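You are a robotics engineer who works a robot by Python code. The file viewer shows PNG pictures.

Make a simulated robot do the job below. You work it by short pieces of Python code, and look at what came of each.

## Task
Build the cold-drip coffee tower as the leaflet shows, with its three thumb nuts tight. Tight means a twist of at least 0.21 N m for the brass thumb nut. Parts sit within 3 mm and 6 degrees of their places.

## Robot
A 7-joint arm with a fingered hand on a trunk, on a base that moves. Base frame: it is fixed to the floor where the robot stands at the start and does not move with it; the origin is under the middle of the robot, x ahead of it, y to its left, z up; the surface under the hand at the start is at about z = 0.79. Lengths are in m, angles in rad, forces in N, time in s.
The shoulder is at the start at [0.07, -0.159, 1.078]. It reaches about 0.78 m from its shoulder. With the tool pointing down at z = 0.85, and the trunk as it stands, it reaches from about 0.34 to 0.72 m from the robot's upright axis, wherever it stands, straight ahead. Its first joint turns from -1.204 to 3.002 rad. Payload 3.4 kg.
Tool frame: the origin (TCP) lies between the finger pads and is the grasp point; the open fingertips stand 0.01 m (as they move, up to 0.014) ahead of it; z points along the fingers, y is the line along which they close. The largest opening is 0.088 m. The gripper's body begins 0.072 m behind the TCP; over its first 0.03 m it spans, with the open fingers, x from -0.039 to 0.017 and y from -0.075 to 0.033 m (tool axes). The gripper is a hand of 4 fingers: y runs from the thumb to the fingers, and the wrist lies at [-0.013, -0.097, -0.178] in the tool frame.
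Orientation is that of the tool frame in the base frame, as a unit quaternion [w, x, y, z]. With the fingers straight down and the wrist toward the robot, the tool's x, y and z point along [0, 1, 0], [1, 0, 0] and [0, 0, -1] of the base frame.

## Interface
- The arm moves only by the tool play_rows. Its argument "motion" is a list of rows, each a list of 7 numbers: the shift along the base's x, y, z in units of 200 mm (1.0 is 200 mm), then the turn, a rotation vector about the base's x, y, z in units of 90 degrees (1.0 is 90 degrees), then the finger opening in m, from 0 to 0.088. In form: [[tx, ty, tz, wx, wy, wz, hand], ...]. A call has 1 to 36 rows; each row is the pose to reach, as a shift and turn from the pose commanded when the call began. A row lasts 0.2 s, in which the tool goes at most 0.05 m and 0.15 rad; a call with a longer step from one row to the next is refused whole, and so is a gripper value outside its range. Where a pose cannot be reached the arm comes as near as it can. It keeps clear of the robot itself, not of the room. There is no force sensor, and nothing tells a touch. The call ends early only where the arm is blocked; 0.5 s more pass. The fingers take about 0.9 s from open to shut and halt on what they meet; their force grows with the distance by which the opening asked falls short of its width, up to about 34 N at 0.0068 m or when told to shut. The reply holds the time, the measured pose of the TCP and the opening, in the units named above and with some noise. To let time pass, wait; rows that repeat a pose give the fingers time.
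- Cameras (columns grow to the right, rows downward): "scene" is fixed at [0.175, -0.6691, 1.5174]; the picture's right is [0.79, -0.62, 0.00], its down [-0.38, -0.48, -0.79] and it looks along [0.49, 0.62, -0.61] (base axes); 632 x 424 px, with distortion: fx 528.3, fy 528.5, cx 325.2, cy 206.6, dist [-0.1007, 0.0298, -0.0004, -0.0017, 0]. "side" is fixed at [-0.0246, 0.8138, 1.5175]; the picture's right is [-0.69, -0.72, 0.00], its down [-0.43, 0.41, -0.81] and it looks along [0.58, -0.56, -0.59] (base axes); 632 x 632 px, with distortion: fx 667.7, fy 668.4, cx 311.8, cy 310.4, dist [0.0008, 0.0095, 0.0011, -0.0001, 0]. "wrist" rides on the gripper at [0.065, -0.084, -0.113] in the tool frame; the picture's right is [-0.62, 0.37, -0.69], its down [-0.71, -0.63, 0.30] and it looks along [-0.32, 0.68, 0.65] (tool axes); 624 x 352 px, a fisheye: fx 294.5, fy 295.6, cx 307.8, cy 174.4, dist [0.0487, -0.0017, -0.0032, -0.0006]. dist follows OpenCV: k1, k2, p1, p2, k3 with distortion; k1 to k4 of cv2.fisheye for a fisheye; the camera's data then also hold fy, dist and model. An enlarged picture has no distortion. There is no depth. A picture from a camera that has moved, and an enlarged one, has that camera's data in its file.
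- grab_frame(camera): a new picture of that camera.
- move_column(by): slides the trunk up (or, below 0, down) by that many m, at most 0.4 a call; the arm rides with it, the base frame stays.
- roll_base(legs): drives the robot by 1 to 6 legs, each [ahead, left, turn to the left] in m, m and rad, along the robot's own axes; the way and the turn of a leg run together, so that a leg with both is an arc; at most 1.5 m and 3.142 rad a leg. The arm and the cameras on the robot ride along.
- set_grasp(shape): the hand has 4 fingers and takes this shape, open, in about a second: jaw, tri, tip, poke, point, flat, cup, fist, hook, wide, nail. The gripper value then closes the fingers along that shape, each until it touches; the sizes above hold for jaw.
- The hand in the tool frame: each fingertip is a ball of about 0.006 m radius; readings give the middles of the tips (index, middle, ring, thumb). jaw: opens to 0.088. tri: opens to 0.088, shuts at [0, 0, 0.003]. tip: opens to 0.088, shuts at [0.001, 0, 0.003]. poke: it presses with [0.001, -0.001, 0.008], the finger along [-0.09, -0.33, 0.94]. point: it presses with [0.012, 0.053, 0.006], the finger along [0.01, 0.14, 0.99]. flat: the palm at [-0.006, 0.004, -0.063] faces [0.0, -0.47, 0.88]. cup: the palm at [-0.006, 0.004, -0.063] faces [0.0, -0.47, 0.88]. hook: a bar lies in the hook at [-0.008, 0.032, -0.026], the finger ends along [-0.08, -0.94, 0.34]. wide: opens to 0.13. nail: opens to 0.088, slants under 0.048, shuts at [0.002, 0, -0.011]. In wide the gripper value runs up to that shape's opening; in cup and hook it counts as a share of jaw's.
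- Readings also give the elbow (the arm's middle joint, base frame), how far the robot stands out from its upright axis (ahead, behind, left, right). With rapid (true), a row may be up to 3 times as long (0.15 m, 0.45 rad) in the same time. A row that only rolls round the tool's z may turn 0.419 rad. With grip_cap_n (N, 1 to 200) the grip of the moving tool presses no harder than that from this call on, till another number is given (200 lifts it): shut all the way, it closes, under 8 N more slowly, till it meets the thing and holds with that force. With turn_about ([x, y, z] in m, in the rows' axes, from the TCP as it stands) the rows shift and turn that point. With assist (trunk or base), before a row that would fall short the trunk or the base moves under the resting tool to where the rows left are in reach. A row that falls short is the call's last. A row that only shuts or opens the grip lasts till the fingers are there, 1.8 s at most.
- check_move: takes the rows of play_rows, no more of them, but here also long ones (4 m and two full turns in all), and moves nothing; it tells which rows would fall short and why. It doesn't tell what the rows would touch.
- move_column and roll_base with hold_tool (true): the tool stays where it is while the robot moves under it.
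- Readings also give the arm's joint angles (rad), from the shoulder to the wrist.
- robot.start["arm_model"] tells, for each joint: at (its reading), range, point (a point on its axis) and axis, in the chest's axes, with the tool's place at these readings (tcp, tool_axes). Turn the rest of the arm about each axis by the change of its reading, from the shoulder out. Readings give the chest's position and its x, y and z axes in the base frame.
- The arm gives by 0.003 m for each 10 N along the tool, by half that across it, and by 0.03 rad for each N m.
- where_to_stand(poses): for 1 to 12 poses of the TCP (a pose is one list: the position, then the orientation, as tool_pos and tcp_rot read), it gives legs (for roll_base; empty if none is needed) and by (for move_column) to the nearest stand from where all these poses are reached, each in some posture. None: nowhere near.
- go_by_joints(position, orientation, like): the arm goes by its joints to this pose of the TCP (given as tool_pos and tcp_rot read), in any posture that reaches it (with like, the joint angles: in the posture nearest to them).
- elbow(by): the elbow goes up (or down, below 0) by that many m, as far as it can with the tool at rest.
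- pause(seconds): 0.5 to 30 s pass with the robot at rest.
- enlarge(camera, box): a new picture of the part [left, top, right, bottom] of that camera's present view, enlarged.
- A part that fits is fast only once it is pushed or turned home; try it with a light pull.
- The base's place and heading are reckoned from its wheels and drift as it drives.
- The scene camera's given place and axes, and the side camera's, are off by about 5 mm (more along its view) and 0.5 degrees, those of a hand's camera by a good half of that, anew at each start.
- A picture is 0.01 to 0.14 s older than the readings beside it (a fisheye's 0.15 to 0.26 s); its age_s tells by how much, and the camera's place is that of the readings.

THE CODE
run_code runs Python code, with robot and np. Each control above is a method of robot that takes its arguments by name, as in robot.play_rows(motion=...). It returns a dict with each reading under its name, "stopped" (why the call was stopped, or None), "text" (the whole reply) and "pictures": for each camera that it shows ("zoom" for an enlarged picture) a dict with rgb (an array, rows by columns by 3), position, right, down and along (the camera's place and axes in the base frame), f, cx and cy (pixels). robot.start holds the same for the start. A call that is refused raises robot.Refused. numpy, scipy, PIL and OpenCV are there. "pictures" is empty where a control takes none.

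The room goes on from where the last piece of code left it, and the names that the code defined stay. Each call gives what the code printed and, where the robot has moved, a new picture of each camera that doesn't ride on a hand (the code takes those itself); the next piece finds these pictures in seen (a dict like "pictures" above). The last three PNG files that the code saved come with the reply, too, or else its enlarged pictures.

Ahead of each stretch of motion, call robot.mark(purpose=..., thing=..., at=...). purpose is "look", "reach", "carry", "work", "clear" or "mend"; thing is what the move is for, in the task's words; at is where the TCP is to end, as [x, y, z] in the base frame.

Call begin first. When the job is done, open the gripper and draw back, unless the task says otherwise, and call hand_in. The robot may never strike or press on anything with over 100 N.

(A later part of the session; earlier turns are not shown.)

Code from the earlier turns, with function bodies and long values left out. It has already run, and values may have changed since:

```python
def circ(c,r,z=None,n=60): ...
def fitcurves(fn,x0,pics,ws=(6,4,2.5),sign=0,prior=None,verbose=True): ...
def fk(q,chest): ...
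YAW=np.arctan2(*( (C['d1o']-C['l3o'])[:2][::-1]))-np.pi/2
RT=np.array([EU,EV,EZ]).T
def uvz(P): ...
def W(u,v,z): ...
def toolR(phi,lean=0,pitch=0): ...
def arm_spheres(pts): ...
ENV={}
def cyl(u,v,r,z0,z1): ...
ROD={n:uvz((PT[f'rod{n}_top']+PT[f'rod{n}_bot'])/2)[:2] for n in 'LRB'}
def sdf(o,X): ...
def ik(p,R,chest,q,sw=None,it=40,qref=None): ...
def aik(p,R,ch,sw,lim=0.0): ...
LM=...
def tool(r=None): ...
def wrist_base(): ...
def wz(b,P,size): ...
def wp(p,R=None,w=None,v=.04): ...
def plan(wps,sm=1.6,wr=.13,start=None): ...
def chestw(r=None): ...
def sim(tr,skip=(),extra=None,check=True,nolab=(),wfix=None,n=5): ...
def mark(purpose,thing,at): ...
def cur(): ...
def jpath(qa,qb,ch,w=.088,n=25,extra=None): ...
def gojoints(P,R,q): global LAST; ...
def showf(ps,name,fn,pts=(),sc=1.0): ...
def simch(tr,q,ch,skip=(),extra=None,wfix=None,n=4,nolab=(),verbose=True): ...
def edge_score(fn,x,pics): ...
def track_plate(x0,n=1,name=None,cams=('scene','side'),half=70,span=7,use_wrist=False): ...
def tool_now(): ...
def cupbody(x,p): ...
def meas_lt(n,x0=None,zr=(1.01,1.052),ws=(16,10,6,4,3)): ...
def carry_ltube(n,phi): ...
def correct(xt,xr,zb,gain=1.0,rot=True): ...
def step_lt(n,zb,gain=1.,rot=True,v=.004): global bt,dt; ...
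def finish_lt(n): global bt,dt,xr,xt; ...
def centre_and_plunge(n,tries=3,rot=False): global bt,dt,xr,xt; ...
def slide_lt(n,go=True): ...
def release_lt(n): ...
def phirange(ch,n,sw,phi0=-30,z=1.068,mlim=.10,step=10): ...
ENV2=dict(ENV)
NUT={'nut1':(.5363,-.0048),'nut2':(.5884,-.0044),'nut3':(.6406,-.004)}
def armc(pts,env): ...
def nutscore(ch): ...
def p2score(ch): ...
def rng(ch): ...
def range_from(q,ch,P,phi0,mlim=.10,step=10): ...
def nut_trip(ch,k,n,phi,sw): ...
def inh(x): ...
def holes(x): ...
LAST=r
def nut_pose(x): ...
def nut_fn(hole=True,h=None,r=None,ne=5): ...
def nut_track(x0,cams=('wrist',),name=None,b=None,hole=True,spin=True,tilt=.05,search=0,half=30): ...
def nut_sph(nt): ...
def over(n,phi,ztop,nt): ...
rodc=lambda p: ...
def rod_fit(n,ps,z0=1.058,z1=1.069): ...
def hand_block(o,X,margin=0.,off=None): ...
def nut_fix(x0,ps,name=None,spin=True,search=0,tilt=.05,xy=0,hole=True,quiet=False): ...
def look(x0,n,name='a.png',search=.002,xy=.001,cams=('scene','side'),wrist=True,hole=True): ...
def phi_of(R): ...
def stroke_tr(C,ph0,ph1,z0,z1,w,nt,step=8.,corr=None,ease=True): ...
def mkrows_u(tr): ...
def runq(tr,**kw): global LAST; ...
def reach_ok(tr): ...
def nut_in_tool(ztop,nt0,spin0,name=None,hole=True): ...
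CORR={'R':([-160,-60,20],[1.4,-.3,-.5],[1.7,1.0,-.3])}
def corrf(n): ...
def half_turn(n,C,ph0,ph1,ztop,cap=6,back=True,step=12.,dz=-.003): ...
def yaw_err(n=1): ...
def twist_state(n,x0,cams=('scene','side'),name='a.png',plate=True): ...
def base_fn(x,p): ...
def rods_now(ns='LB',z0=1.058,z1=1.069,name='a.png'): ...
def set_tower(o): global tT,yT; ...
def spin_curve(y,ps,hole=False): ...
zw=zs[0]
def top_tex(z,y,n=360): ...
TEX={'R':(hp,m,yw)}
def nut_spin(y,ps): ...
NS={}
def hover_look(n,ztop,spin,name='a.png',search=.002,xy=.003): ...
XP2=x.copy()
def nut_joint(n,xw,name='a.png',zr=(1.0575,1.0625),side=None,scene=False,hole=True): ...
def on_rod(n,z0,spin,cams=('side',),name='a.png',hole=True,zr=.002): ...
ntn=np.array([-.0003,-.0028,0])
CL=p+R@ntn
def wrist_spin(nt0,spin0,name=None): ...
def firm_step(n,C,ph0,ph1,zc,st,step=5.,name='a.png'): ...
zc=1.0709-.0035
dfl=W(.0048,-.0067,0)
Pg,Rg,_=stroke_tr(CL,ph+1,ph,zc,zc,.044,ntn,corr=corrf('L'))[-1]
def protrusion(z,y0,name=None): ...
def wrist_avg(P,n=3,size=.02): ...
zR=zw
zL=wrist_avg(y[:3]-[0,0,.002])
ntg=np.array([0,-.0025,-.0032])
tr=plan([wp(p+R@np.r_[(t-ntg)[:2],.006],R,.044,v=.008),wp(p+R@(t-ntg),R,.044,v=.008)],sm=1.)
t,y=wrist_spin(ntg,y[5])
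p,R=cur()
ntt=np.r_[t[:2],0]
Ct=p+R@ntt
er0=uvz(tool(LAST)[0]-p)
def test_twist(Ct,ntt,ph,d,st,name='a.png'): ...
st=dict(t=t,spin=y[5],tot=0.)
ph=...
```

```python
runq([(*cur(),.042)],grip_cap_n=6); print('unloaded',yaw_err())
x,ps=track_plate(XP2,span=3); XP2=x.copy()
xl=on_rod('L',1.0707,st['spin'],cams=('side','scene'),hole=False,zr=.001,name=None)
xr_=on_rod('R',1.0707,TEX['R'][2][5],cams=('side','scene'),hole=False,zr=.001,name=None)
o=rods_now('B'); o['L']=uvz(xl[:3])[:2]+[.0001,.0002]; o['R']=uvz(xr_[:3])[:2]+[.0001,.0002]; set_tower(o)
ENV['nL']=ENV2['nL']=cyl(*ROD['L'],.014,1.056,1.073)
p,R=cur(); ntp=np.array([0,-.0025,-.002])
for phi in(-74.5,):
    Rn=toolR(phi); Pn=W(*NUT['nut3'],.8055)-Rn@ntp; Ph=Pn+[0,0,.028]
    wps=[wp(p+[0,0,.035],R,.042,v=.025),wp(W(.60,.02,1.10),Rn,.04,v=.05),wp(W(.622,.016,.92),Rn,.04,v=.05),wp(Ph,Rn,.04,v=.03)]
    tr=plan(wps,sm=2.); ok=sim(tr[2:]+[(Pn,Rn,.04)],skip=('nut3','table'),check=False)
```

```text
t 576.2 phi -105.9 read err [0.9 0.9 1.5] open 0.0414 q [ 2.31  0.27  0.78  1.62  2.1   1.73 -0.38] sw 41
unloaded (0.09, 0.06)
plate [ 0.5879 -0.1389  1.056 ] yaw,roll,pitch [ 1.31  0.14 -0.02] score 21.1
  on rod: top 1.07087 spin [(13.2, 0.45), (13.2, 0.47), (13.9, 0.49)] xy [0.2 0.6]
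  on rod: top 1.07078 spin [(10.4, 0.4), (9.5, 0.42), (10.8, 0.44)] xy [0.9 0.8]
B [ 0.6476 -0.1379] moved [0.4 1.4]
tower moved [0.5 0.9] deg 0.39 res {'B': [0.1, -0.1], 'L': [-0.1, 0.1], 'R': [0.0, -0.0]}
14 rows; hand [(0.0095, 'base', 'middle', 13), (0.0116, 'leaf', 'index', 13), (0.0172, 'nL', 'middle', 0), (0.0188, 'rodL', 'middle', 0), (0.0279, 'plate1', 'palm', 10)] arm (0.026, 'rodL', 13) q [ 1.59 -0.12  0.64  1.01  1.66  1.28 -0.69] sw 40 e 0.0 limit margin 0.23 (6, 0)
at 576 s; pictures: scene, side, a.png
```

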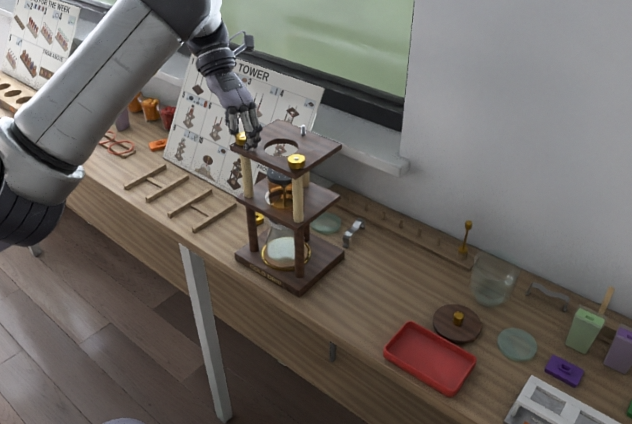

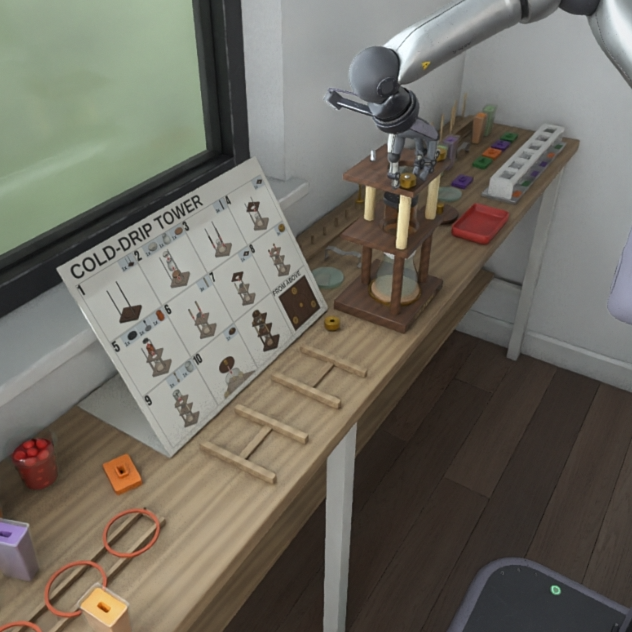

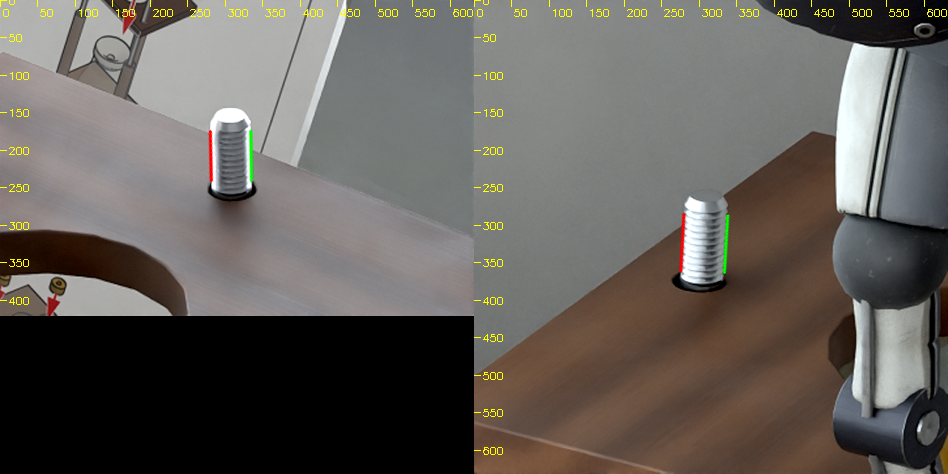

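```python
def armall(pts,skip=()):
    A,lab=arm_spheres(pts); X=A[:,:3]@RT; out=[]
    for k,o in ENV.items():
        if k in skip: continue
        d=sdf(o,X)-A[:,3]; out.append((round(float(d.min()),3),k,str(lab[d.argmin()])))
    return sorted(out)[:2]
ch=chestw()
for phi in(-74.5,-60):
    Rn=toolR(phi); Pn=W(*NUT['nut3'],.8055)-Rn@ntp
    for sw in(5,10,15,20,25,30,35,40):
        s=[a for a in aik(Pn,Rn,ch,sw,.0) if a[0][5]>0 and a[0][1]<2]
        if s: print(phi,sw,np.round(s[0][0],2),round(s[0][1],2),armall(fk(s[0][0],ch)[2]))
print(LAST['elbow'],LAST['trunk travel left (down, up)'])
```

```text
-74.5 5 [ 1.7  -0.39  0.13  1.01  2.25  1.01 -0.81] 0.01 [(0.061, 'plate2', 'fore'), (0.063, 'nL', 'fore')]
-74.5 10 [ 1.69 -0.35  0.2   1.01  2.16  1.05 -0.78] 0.05 [(0.056, 'plate2', 'fore'), (0.057, 'nL', 'fore')]
-74.5 15 [ 1.68 -0.31  0.28  1.01  2.07  1.08 -0.76] 0.09 [(0.05, 'plate2', 'fore'), (0.051, 'nL', 'fore')]
-74.5 20 [ 1.67 -0.27  0.35  1.01  1.98  1.12 -0.74] 0.14 [(0.044, 'nL', 'fore'), (0.044, 'plate2', 'fore')]
-74.5 25 [ 1.65 -0.23  0.42  1.01  1.9   1.16 -0.72] 0.18 [(0.037, 'nL', 'fore'), (0.037, 'plate2', 'fore')]
-74.5 30 [ 1.63 -0.19  0.49  1.01  1.82  1.2  -0.71] 0.21 [(0.03, 'nL', 'fore'), (0.031, 'plate2', 'fore')]
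-74.5 35 [ 1.61 -0.15  0.56  1.01  1.74  1.24 -0.7 ] 0.25 [(0.024, 'nL', 'fore'), (0.024, 'plate2', 'fore')]
-74.5 40 [ 1.58 -0.11  0.64  1.01  1.66  1.28 -0.69] 0.29 [(0.017, 'nL', 'fore'), (0.017, 'plate2', 'fore')]
-60 5 [ 1.78 -0.38  0.16  1.19  2.05  0.84 -0.83] 0.03 [(0.058, 'plate2', 'fore'), (0.06, 'nL', 'fore')]
-60 10 [ 1.77 -0.33  0.23  1.19  1.96  0.88 -0.8 ] 0.08 [(0.052, 'plate2', 'fore'), (0.054, 'nL', 'fore')]
-60 15 [ 1.75 -0.28  0.29  1.19  1.88  0.93 -0.78] 0.12 [(0.046, 'plate2', 'fore'), (0.047, 'nL', 'fore')]
-60 20 [ 1.74 -0.23  0.36  1.19  1.8   0.98 -0.77] 0.17 [(0.039, 'plate2', 'fore'), (0.041, 'nL', 'fore')]
-60 25 [ 1.72 -0.19  0.43  1.19  1.72  1.02 -0.76] 0.22 [(0.033, 'nL', 'fore'), (0.033, 'plate2', 'fore')]
-60 30 [ 1.69 -0.14  0.5   1.19  1.64  1.07 -0.75] 0.26 [(0.026, 'nL', 'fore'), (0.026, 'plate2', 'fore')]
-60 35 [ 1.67 -0.1   0.57  1.19  1.57  1.12 -0.75] 0.3 [(0.019, 'nL', 'fore'), (0.019, 'plate2', 'fore')]
-60 40 [ 1.64 -0.06  0.64  1.19  1.49  1.16 -0.75] 0.34 [(0.012, 'nL', 'fore'), (0.012, 'plate2', 'fore')]
[0.4099, -0.0934, 1.3506] [-0.806, 0.034]
at 576 s; pictures: none, as the robot has not moved
```

```python
p,R=cur(); Rn=toolR(-74.5); Pn=W(*NUT['nut3'],.8055)-Rn@ntp; Ph=Pn+[0,0,.03]
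PA=W(.60,.02,1.095)
trA=plan([wp(p+[0,0,.033],R,.042,v=.025),wp(PA,toolR(-82),.04,v=.04)],sm=1.6)
qA=simch(trA,np.array(LAST['joint angles']),ch)
for sw in(22,27):
    qh=[a for a in aik(Ph,Rn,ch,sw,.0) if a[0][5]>0 and a[0][1]<2][0][0]
    jp=jpath(qA,qh,ch,w=.04,n=13); print(sw,np.round(qh,2)); 
    for c,pp in jp[::2]+[jp[-2]]: print('  ',c,pp)
    q=qh; 
    Pb,Rb=over('B',15,1.0935,ntp)
    tr=plan([wp(Pn+W(-.006,.008,.05),Rn,0.,v=.025),wp(W(.63,.016,1.06),toolR(-65),0.,v=.05),wp(W(.635,-.02,1.12),toolR(-35),0.,v=.05),wp(Pb+[0,0,.022],Rb,0.,v=.045),wp(Pb,Rb,0.,v=.012)],sm=2.,start=(Pn,Rn))
    q=simch(tr,qh,ch,extra=nut_sph(ntp),wfix=.028,skip=('nut3','table')); print(range_from(q,ch,Pb-[0,0,.022],15,mlim=.08,step=5))
```

```text
7 rows; hand [(0.0064, 'nL', 'thumb', 0), (0.0075, 'plate2', 'middle', 0), (0.0162, 'rodL', 'middle', 2), (0.0244, 'uL', 'middle', 0)] arm (0.157, 'rodL', 0) q [ 2.24  0.01  0.92  1.34  1.98  1.73 -0.73] sw 40 e 0.0002 margin 0.23 (6, 2) jump 0.09
22 [ 1.76 -0.23  0.41  1.1   1.96  1.15 -0.73]
   (0.06, 'plate2', 'middle') [0.6   0.02  1.095]
   (0.0381, 'plate2', 'middle') [0.614 0.016 1.048]
   (0.0314, 'plate2', 'middle') [0.625 0.012 1.002]
   (0.035, 'plate1', 'middle') [0.633 0.006 0.957]
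   (0.0197, 'plate1', 'middle') [0.638 0.001 0.913]
   (0.0217, 'plate1', 'middle') [ 0.641 -0.003  0.872]
   (0.0212, 'nut3', 'thumb') [ 0.641 -0.006  0.833]
   (0.024, 'plate1', 'palm') [ 0.641 -0.005  0.853]
21 rows; hand [(0.0055, 'rodB', 'held', 20), (0.0163, 'base', 'middle', 0), (0.0168, 'leaf', 'index', 0), (0.0225, 'plate2', 'held', 20)] arm (0.053, 'rodL', 0) q [ 2.46  0.82  0.66  1.76  1.8   0.72 -2.63] sw 58 e 0.0002 margin 0.16 (2, 0) jump 0.24
[(25, 7), (-135, 6)]
27 [ 1.74 -0.19  0.48  1.1   1.88  1.19 -0.71]
   (0.06, 'plate2', 'middle') [0.6   0.02  1.095]
   (0.0383, 'plate2', 'middle') [0.615 0.016 1.05 ]
   (0.0306, 'plate2', 'middle') [0.627 0.012 1.004]
   (0.0364, 'plate1', 'middle') [0.636 0.006 0.96 ]
   (0.0198, 'plate1', 'middle') [0.641 0.001 0.916]
   (0.0215, 'plate1', 'middle') [ 0.642 -0.003  0.874]
   (0.0212, 'nut3', 'thumb') [ 0.641 -0.006  0.833]
   (0.0239, 'plate1', 'palm') [ 0.642 -0.005  0.854]
21 rows; hand [(0.0055, 'rodB', 'held', 20), (0.0163, 'base', 'middle', 0), (0.0168, 'leaf', 'index', 0), (0.0225, 'plate2', 'held', 20)] arm (0.046, 'rodL', 0) q [ 2.42  0.85  0.72  1.76  1.76  0.76 -2.62] sw 61 e 0.0002 margin 0.2 (2, 0) jump 0.23
[(25, 7), (-130, 6)]
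at 576 s; pictures: none, as the robot has not moved
```

```python
qh=[a for a in aik(Ph,Rn,ch,23,.0) if a[0][5]>0 and a[0][1]<2][0][0]
mark('reach','brass thumb nut',Pn)
if reach_ok(trA) and runq(trA):
    jp=jpath(np.array(LAST['joint angles']),qh,chestw(),w=.04,n=25); print(min(c for c,_ in jp))
    if min(c for c,_ in jp)[0]>.015:
        r=gojoints(Ph,Rn,qh); print(armall(fk(np.array(LAST['joint angles']),chestw())[2]))
        t,y=nut_in_tool(.8055,ntp+[0,0,.03],NS['nut3'][5],name='a.png')
```

```text
t 578.2 phi -81.7 read err [1.9 2.9 1.1] open 0.0408 q [ 2.24  0.01  0.92  1.33  1.98  1.74 -0.74] sw 40
(0.0196, 'plate1', 'middle')
t 579.9 stopped None tcp(cam) [ 0.6399 -0.0056  0.8317] err cam [-1.3  0.8 -1.8] read [0.3 0.9 0.2] deg [-0.06 -0.14 -0.16] open 0.0408 q [1.756, -0.202, 0.459, 1.112, 1.909, 1.183, -0.71] sw 25 chest z 1.1821
[(0.048, 'nL', 'fore'), (0.052, 'plate2', 'fore')]
  nut in tool [-0.8 -5.3 26.9] spin 0.8 top z 0.8047
at 580 s; pictures: scene, side, a.png
```

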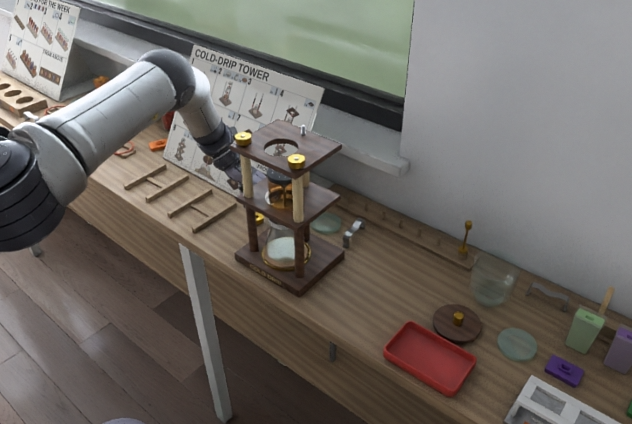

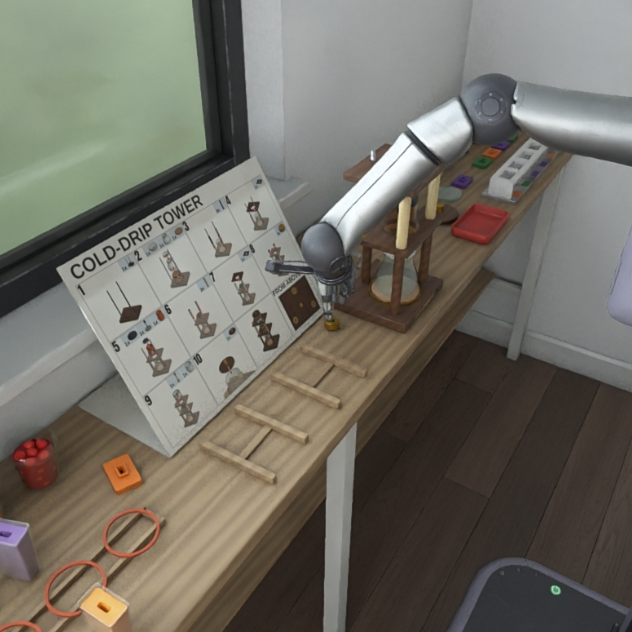

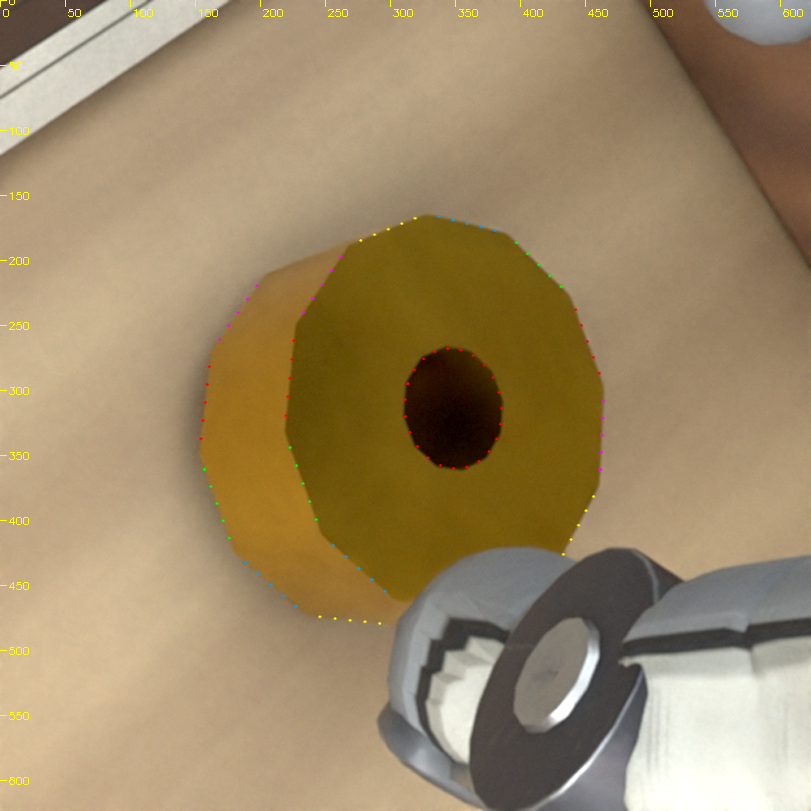

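```python
p,R=cur(); ntp=np.array([0,-.0027,-.003])
tr=plan([wp(p+R@(t-ntp),R,.04,v=.012)],sm=1.); runq(tr); runq([(*cur(),0.)],grip_cap_n=6)
nt,y=nut_in_tool(.8055,ntp,y[5],name='a.png'); spin_t=y[5]-np.radians(phi_of(cur()[1]))
LM.pop('nut3',None); ENV.pop('nut3',None); ENV2.pop('nut3',None)
p,R=cur(); ntc=np.array([-.0003,-.0028,nt[2]]); ph=20
Pb,Rb=over('B',ph,1.073+.0145+.006,ntc)
wps=[wp(p+W(-.006,.008,.05),R,0.,v=.025),wp(W(.63,.016,1.06),toolR(-62),0.,v=.05),wp(W(.635,-.02,1.122),toolR(-35),0.,v=.05),wp(Pb+[0,0,.024],Rb,0.,v=.045),wp(Pb,Rb,0.,v=.012)]
tr=plan(wps,sm=2.); q=simch(tr,np.array(LAST['joint angles']),chestw(),extra=nut_sph(nt),wfix=.028,skip=('table',),n=6)
qq=np.array(LAST['joint angles']); w_=[]
for a in tr: qq,_,pts=ik(a[0],a[1],chestw(),qq,it=10); w_.append(armall(pts)[0])
print(min(w_),range_from(q,chestw(),Pb-[0,0,.022],ph,mlim=.08,step=5))
```

```text
t 581.2 phi -74.7 read err [ 1.   1.3 -1.6] open 0.0408 q [ 1.66 -0.22  0.44  1.02  1.89  1.17 -0.71] sw 26
t 582.7 phi -74.7 read err [ 0.9  1.4 -1.4] open 0.0209 q [ 1.66 -0.22  0.44  1.02  1.89  1.17 -0.71] sw 26
  nut in tool [-0.4 -2.4 -3.7] spin 0.7 top z 0.8069
22 rows; hand [(0.0055, 'rodB', 'held', 21), (0.0177, 'leaf', 'index', 0), (0.0182, 'base', 'middle', 0), (0.0225, 'plate2', 'held', 21), (0.0283, 'plate1', 'middle', 3), (0.0325, 'uB', 'held', 21)] arm (0.049, 'rodL', 0) q [ 2.4   0.87  0.74  1.73  1.82  0.75 -2.78] sw 63 e 0.0002 margin 0.18 (2, 0) jump 0.25
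(0.04, 'nL', 'fore') [(25, 7), (-130, 6)]
at 583 s; pictures: scene, side, a.png
```

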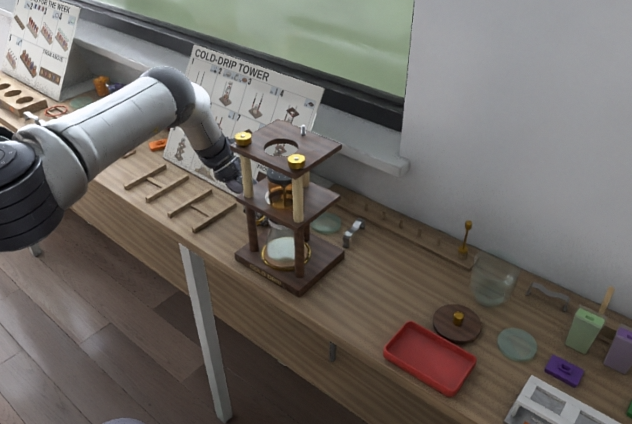

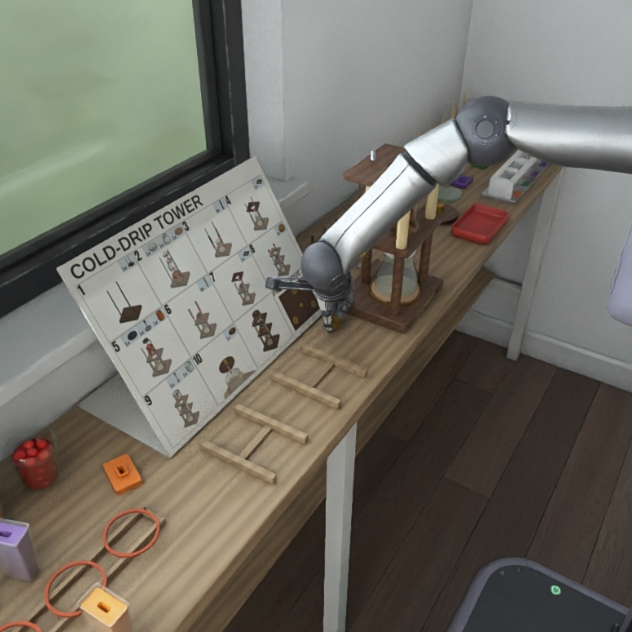

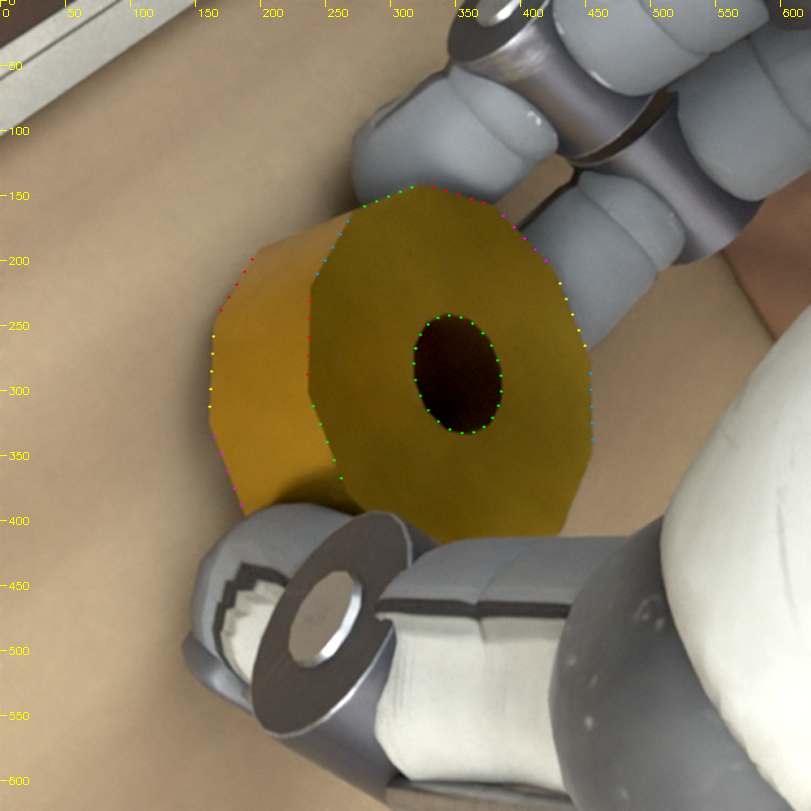

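```python
if reach_ok(tr):
    mark('carry','brass thumb nut',Pb-[0,0,.018]); runq(tr)
    nt,yw=nut_in_tool(1.0935,ntc,spin_t+np.radians(ph),name='b.png')
    xf,B,pf=hover_look('B',yw[2],yw[5])
```

```text
t 587.5 phi 19.9 read err [ 0.3 -0.4 -0.1] open 0.0209 q [ 2.39  0.88  0.76  1.74  1.8   0.77 -2.76] sw 64
  nut in tool [-0.  -0.8 -3.3] spin 6.0 top z 1.095
fixed: nut top [ 0.6493 -0.1392  1.0935] tilt [1.2 0.6] spin 6.2 score 12.02
bottom - rod [ 1.3  -1.37  6.04]
at 588 s; pictures: scene, side, b.png, a.png
```

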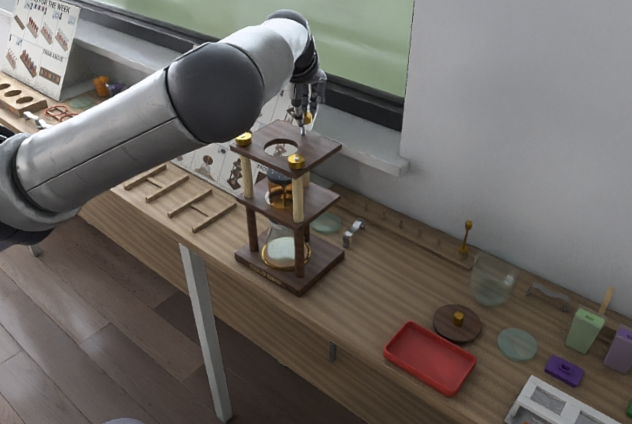

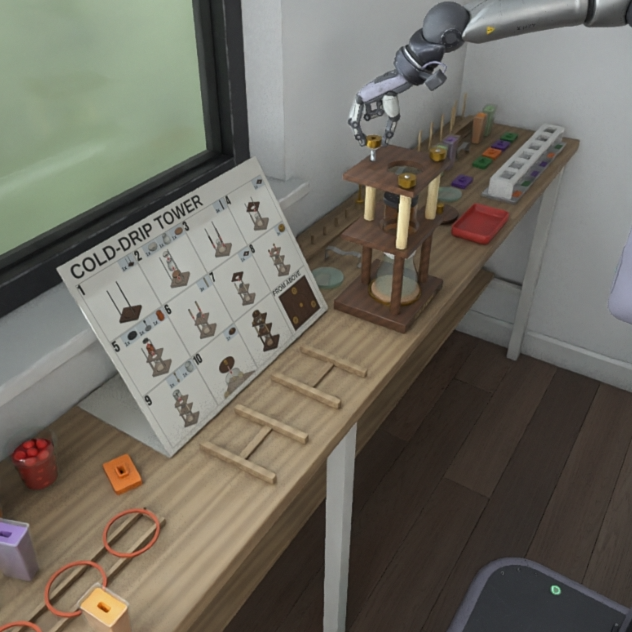

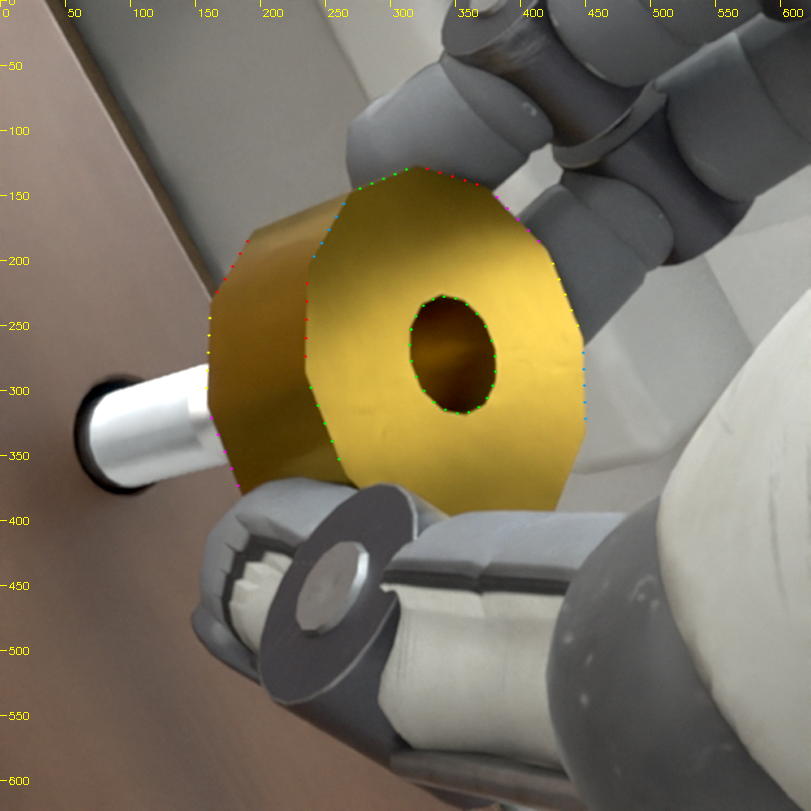

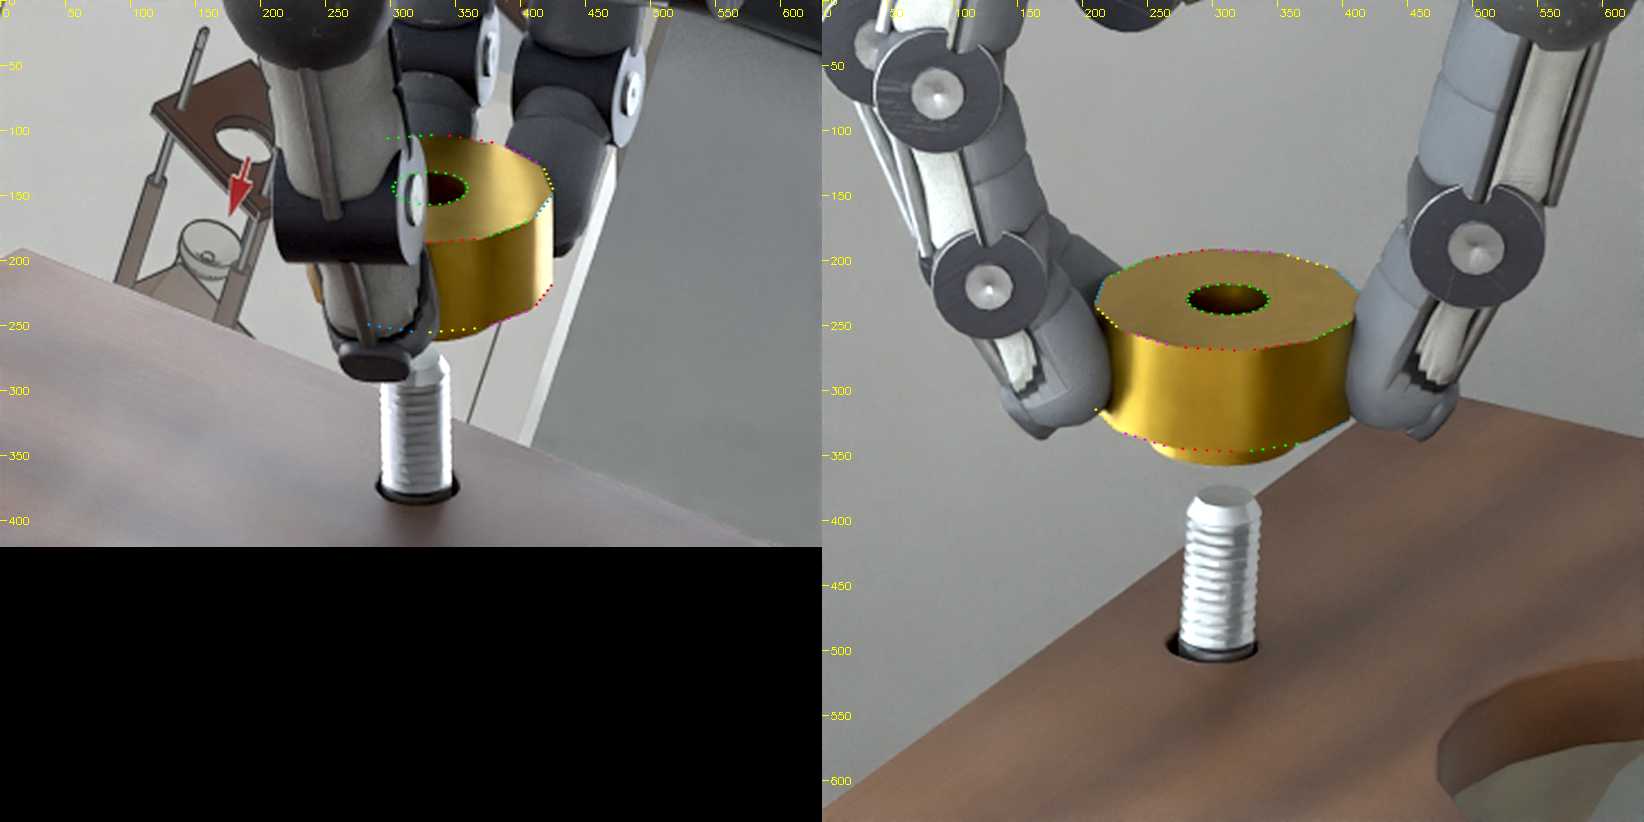

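```python
p,R=cur(); dxy=np.r_[(W(*ROD['B'],0)-B)[:2],0]
tr=plan([wp(p+dxy+[0,0,-.003],R,0.,v=.003),wp(p+dxy+[0,0,-.010],R,0.,v=.003)],sm=1.); runq(tr)
xf,B,pf=hover_look('B',1.0835,xf[5],xy=.002)
nt,yw=nut_in_tool(1.083,nt,xf[5])
```

```text
t 588.9 phi 19.9 read err [-0.2 -0.2  1.2] open 0.021 q [ 2.38  0.87  0.75  1.75  1.78  0.74 -2.74] sw 63
fixed: nut top [ 0.6483 -0.1375  1.0841] tilt [1.1 0.7] spin 5.9 score 11.78
bottom - rod [ 0.37  0.31 -3.4 ]
  nut in tool [-0.  -1.  -3.5] spin 6.2 top z 1.0843
at 589 s; pictures: scene, side, a.png
```

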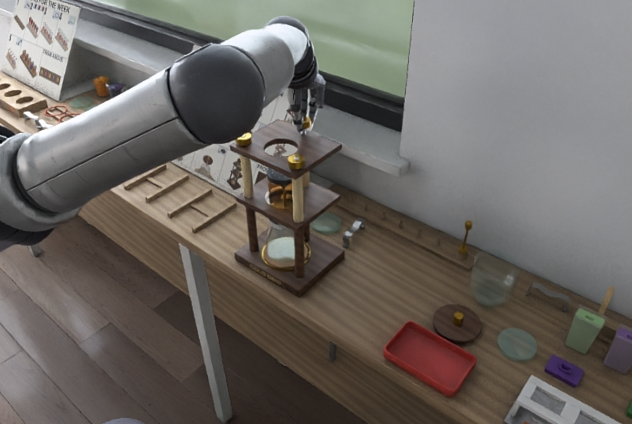

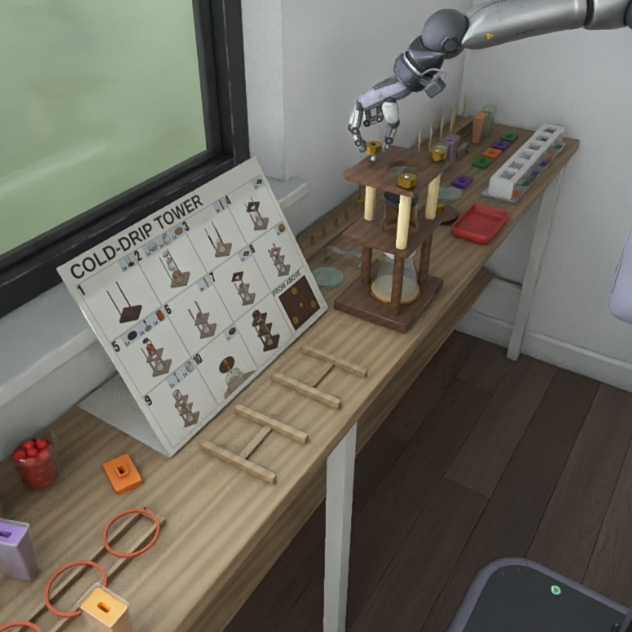

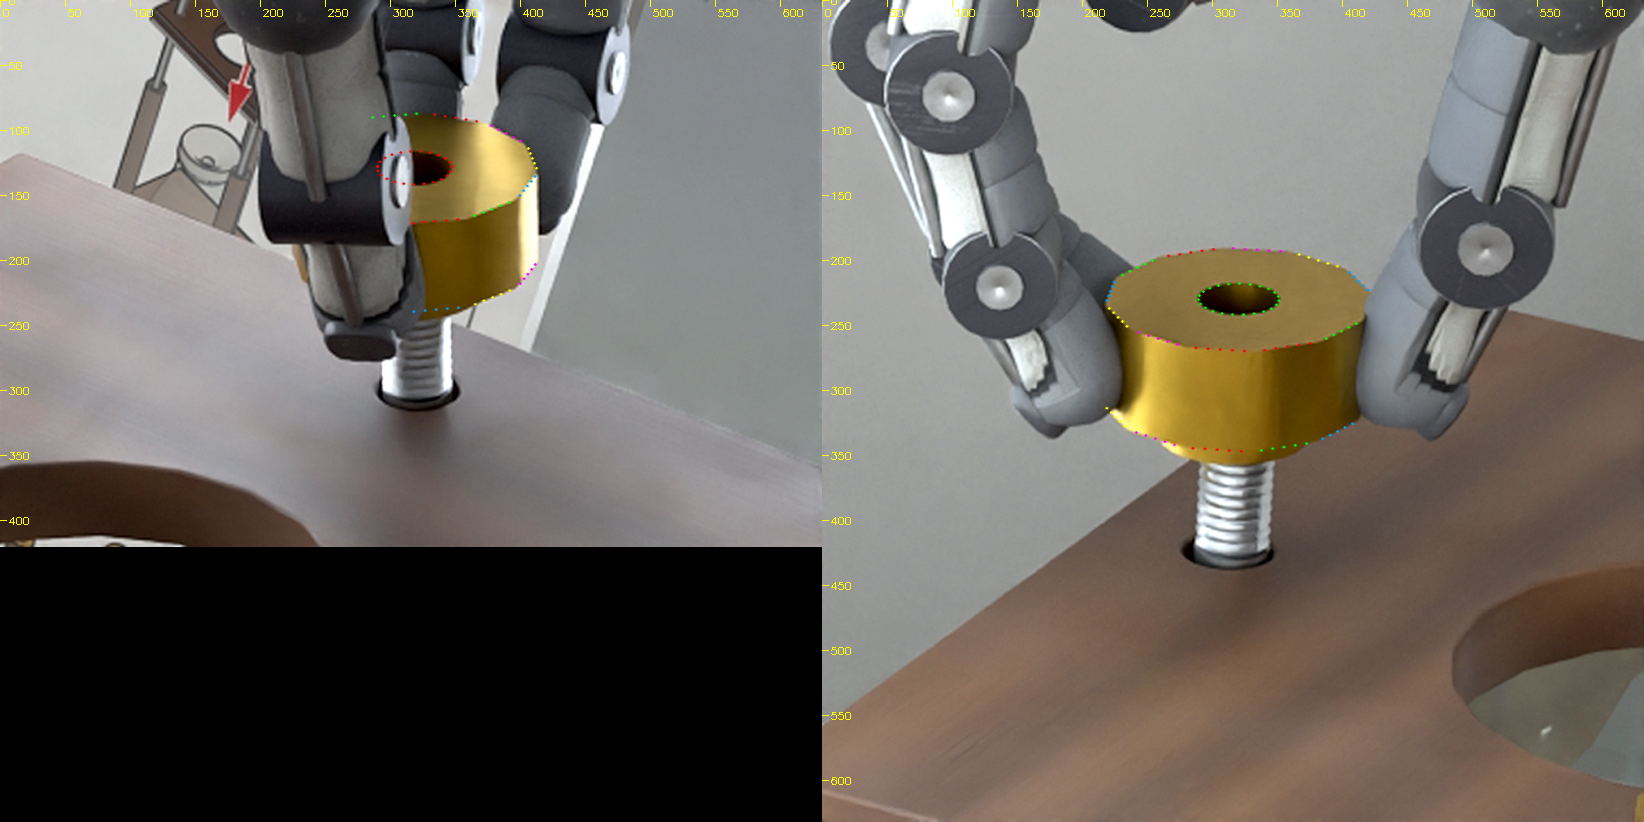

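```python
p,R=cur(); pt0,_=tool_now(); print('before: cam err z',round((pt0-p)[2]*1e3,1),'chest',LAST['chest position'][2],LAST['fingertips'])
tr=plan([wp(p+[0,0,-.008],R,0.,v=.003),wp(p+[0,0,-.013],R,0.,v=.0016)],sm=1.); runq(tr)
p,R=cur(); pt0,_=tool_now(); print('after: cam err z',round((pt0-p)[2]*1e3,1),'chest',LAST['chest position'][2],LAST['fingertips'])
xf=on_rod('B',1.076,yw[5],cams=('side','scene')); nt,yw=nut_in_tool(1.076,nt-[0,0,.001],yw[5],name='b.png'); print(yaw_err())
ntn=np.array([-.0002,-.0022,0]); CB=p+R@ntn; CORR['B']=([-130,-60,20],[.5,.1,0],[1.1,.8,0])
for end in(-130,-145,-160):
    tr=stroke_tr(CB,20,end,p[2]+.003,p[2]+.003,0.,ntn,step=10.,corr=corrf('B')); sim(tr,skip=('rodB','plate2','uB'),wfix=.028,n=3,check=False); print(end,reach_ok(tr))
```

```text
before: cam err z 0.9 chest 1.1831 [[0.0074, 0.0164, 0.0029], [-0.0071, 0.0164, 0.004], [-0.0212, -0.0045, -0.0551], [0.0005, -0.017, 0.0027]]
t 590.6 phi 19.8 read err [ 0.7 -0.1  4. ] open 0.0211 q [ 2.37  0.87  0.72  1.76  1.77  0.7  -2.72] sw 62
after: cam err z 5.0 chest 1.1832 [[0.0074, 0.0164, 0.0029], [-0.0069, 0.0156, 0.0023], [-0.0212, -0.0045, -0.0551], [0.0004, -0.0183, 0.0027]]
  on rod: top 1.07606 spin [(5.4, 0.34), (5.3, 0.34), (5.8, 0.34)] xy [0.1 0.1]
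  nut in tool [-0.1 -1.8 -4.8] spin 6.2 top z 1.0765
(-0.15, -0.21)
16 rows; hand [(0.054, 'cup', 'middle', 15), (0.0554, 'nR', 'middle', 15), (0.0614, 'nL', 'thumb', 4)] arm (0.13, 'rodL', 5) q [ 2.05  0.09  0.54  0.84  2.28  1.89 -0.55] sw 30 e 0.0 limit margin 0.12 (6, 15)
-130 True
18 rows; hand [(0.0536, 'cup', 'middle', 17), (0.0554, 'nR', 'middle', 15), (0.0613, 'nL', 'thumb', 5)] arm (0.13, 'rodL', 5) q [ 1.95  0.06  0.52  0.61  2.39  2.01 -0.41] sw 29 e 0.0064 limit margin 0.0 (6, 17)
-145 True
19 rows; hand [(0.0536, 'cup', 'middle', 16), (0.0555, 'nR', 'middle', 14), (0.0599, 'nL', 'ring', 18)] arm (0.125, 'rodL', 18) q [ 1.8  -0.01  0.38  0.24  2.59  2.01 -0.31] sw 21 e 0.0754 limit margin 0.0 (6, 16)
would fall short: row 18, 19 (row 18: joint 5, 6 at its end (1 is at the shoulder); short by 0.001 m and 0.07 rad; no clear posture reaches the last pose from here; it does with the base 0.1 m ahead and 0.0 to the left; it does with the tool turned by [0.14, -0.227, 0.0] rad about the base axes; with assist the robot looks for a place from which the rows are in reach)

-160 False
at 591 s; pictures: scene, side, a.png, b.png
```

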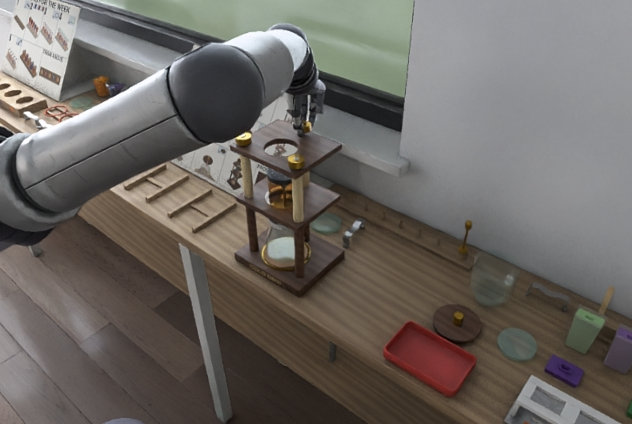

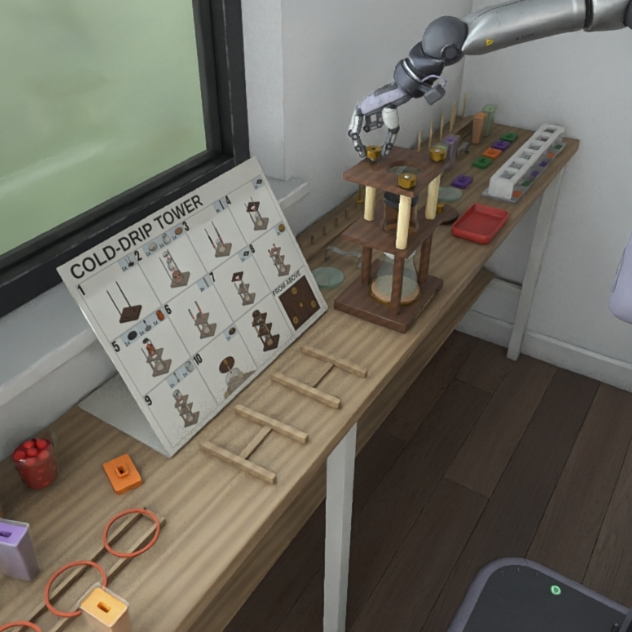

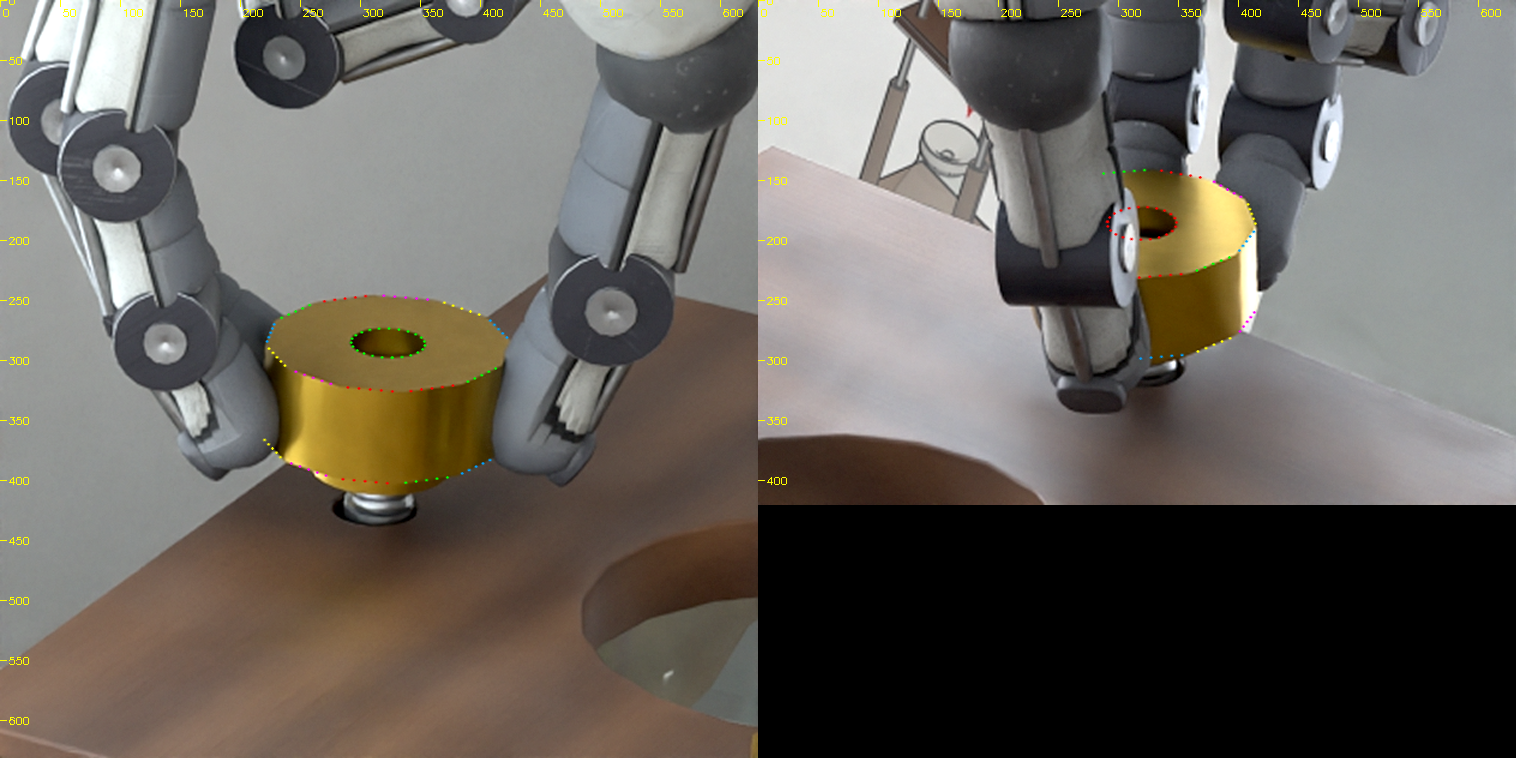

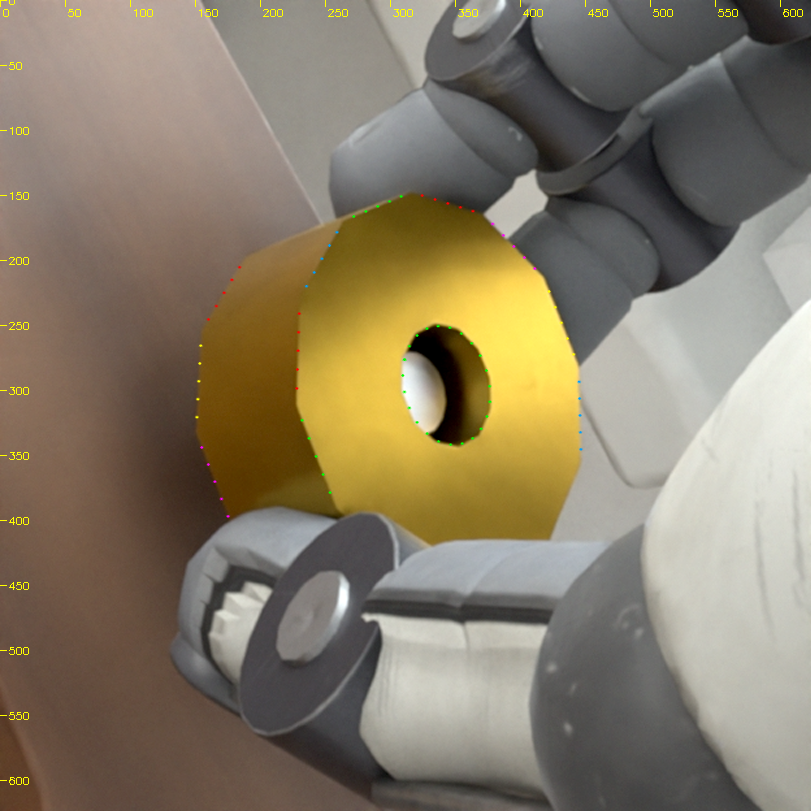

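```python
p,R=cur(); mark('work','brass thumb nut',np.r_[CB[:2],1.067])
zc=p[2]+.0035
tr=stroke_tr(CB,20,-130,zc,zc-.0005,0.,ntn,step=10.,corr=corrf('B'))
SP=[(0.,xf[5],xf[2])]
if reach_ok(tr) and runq(tr):
    print(yaw_err()); runq([(*cur(),.042)])
    t,y=nut_in_tool(1.0755,np.array([0,-.0025,-.004]),yw[5],name='b.png')
    xf=on_rod('B',1.0755,yw[5],cams=('side','scene'))
    print('shift wanted',np.round(uvz(cur()[1]@np.r_[(t-ntn)[:2],0])*1e3,1))
    sA=uvz(cur()[1]@np.r_[(t-ntn)[:2],0])*1e3
    zt=xf[2]; tr=stroke_tr(CB,-130,20,zt-.003,zt-.003,.042,ntn,step=18.,corr=corrf('B'))
    ok=reach_ok(tr) and runq(tr)
    t,y=nut_in_tool(zt,np.array([0,-.0025,-.003]),xf[5]); sB=uvz(cur()[1]@np.r_[(t-ntn)[:2],0])*1e3; print('shift wanted',np.round(sB,1))
```

```text
t 594.3 phi -130.0 read err [0.6 1.9 1.3] open 0.0203 q [ 2.05  0.11  0.58  0.85  2.25  1.9  -0.54] sw 32
(0.01, -0.02)
t 595.6 phi -129.9 read err [ 0.5 -1.  -0.3] open 0.0408 q [ 2.05  0.11  0.58  0.85  2.25  1.9  -0.54] sw 32
  nut in tool [-0.6 -3.3 -5.7] spin 11.9 top z 1.0746
Traceback (most recent call last):
  File "code253", line 8, in <module>
    xf=on_rod('B',1.0755,yw[5],cams=('side','scene'))
  File "code237", line 14, in on_rod
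    z=max((edge_score(fn,np.array([z,spin,0,0]),ps),z) for z in np.arange(z0-zr,z0+zr+1e-6,.0003))[1]; out=[]
      ~~~^^^^^^^^^^^^^^^^^^^^^^^^^^^^^^^^^^^^^^^^^^^^^^^^^^^^^^^^^^^^^^^^^^^^^^^^^^^^^^^^^^^^^^^^^
  File "code237", line 14, in <genexpr>
    z=max((edge_score(fn,np.array([z,spin,0,0]),ps),z) for z in np.arange(z0-zr,z0+zr+1e-6,.0003))[1]; out=[]
           ~~~~~~~~~~^^^^^^^^^^^^^^^^^^^^^^^^^^^^^^
  File "code105", line 9, in edge_score
    gx,gy=edge_maps(p); cs=fn(x,p); uv=proj(p,np.vstack(cs)); k=0; T=[]
                                              ~~~~~~~~~^^^^
ValueError: need at least one array to concatenate
at 596 s; pictures: scene, side, b.png
```

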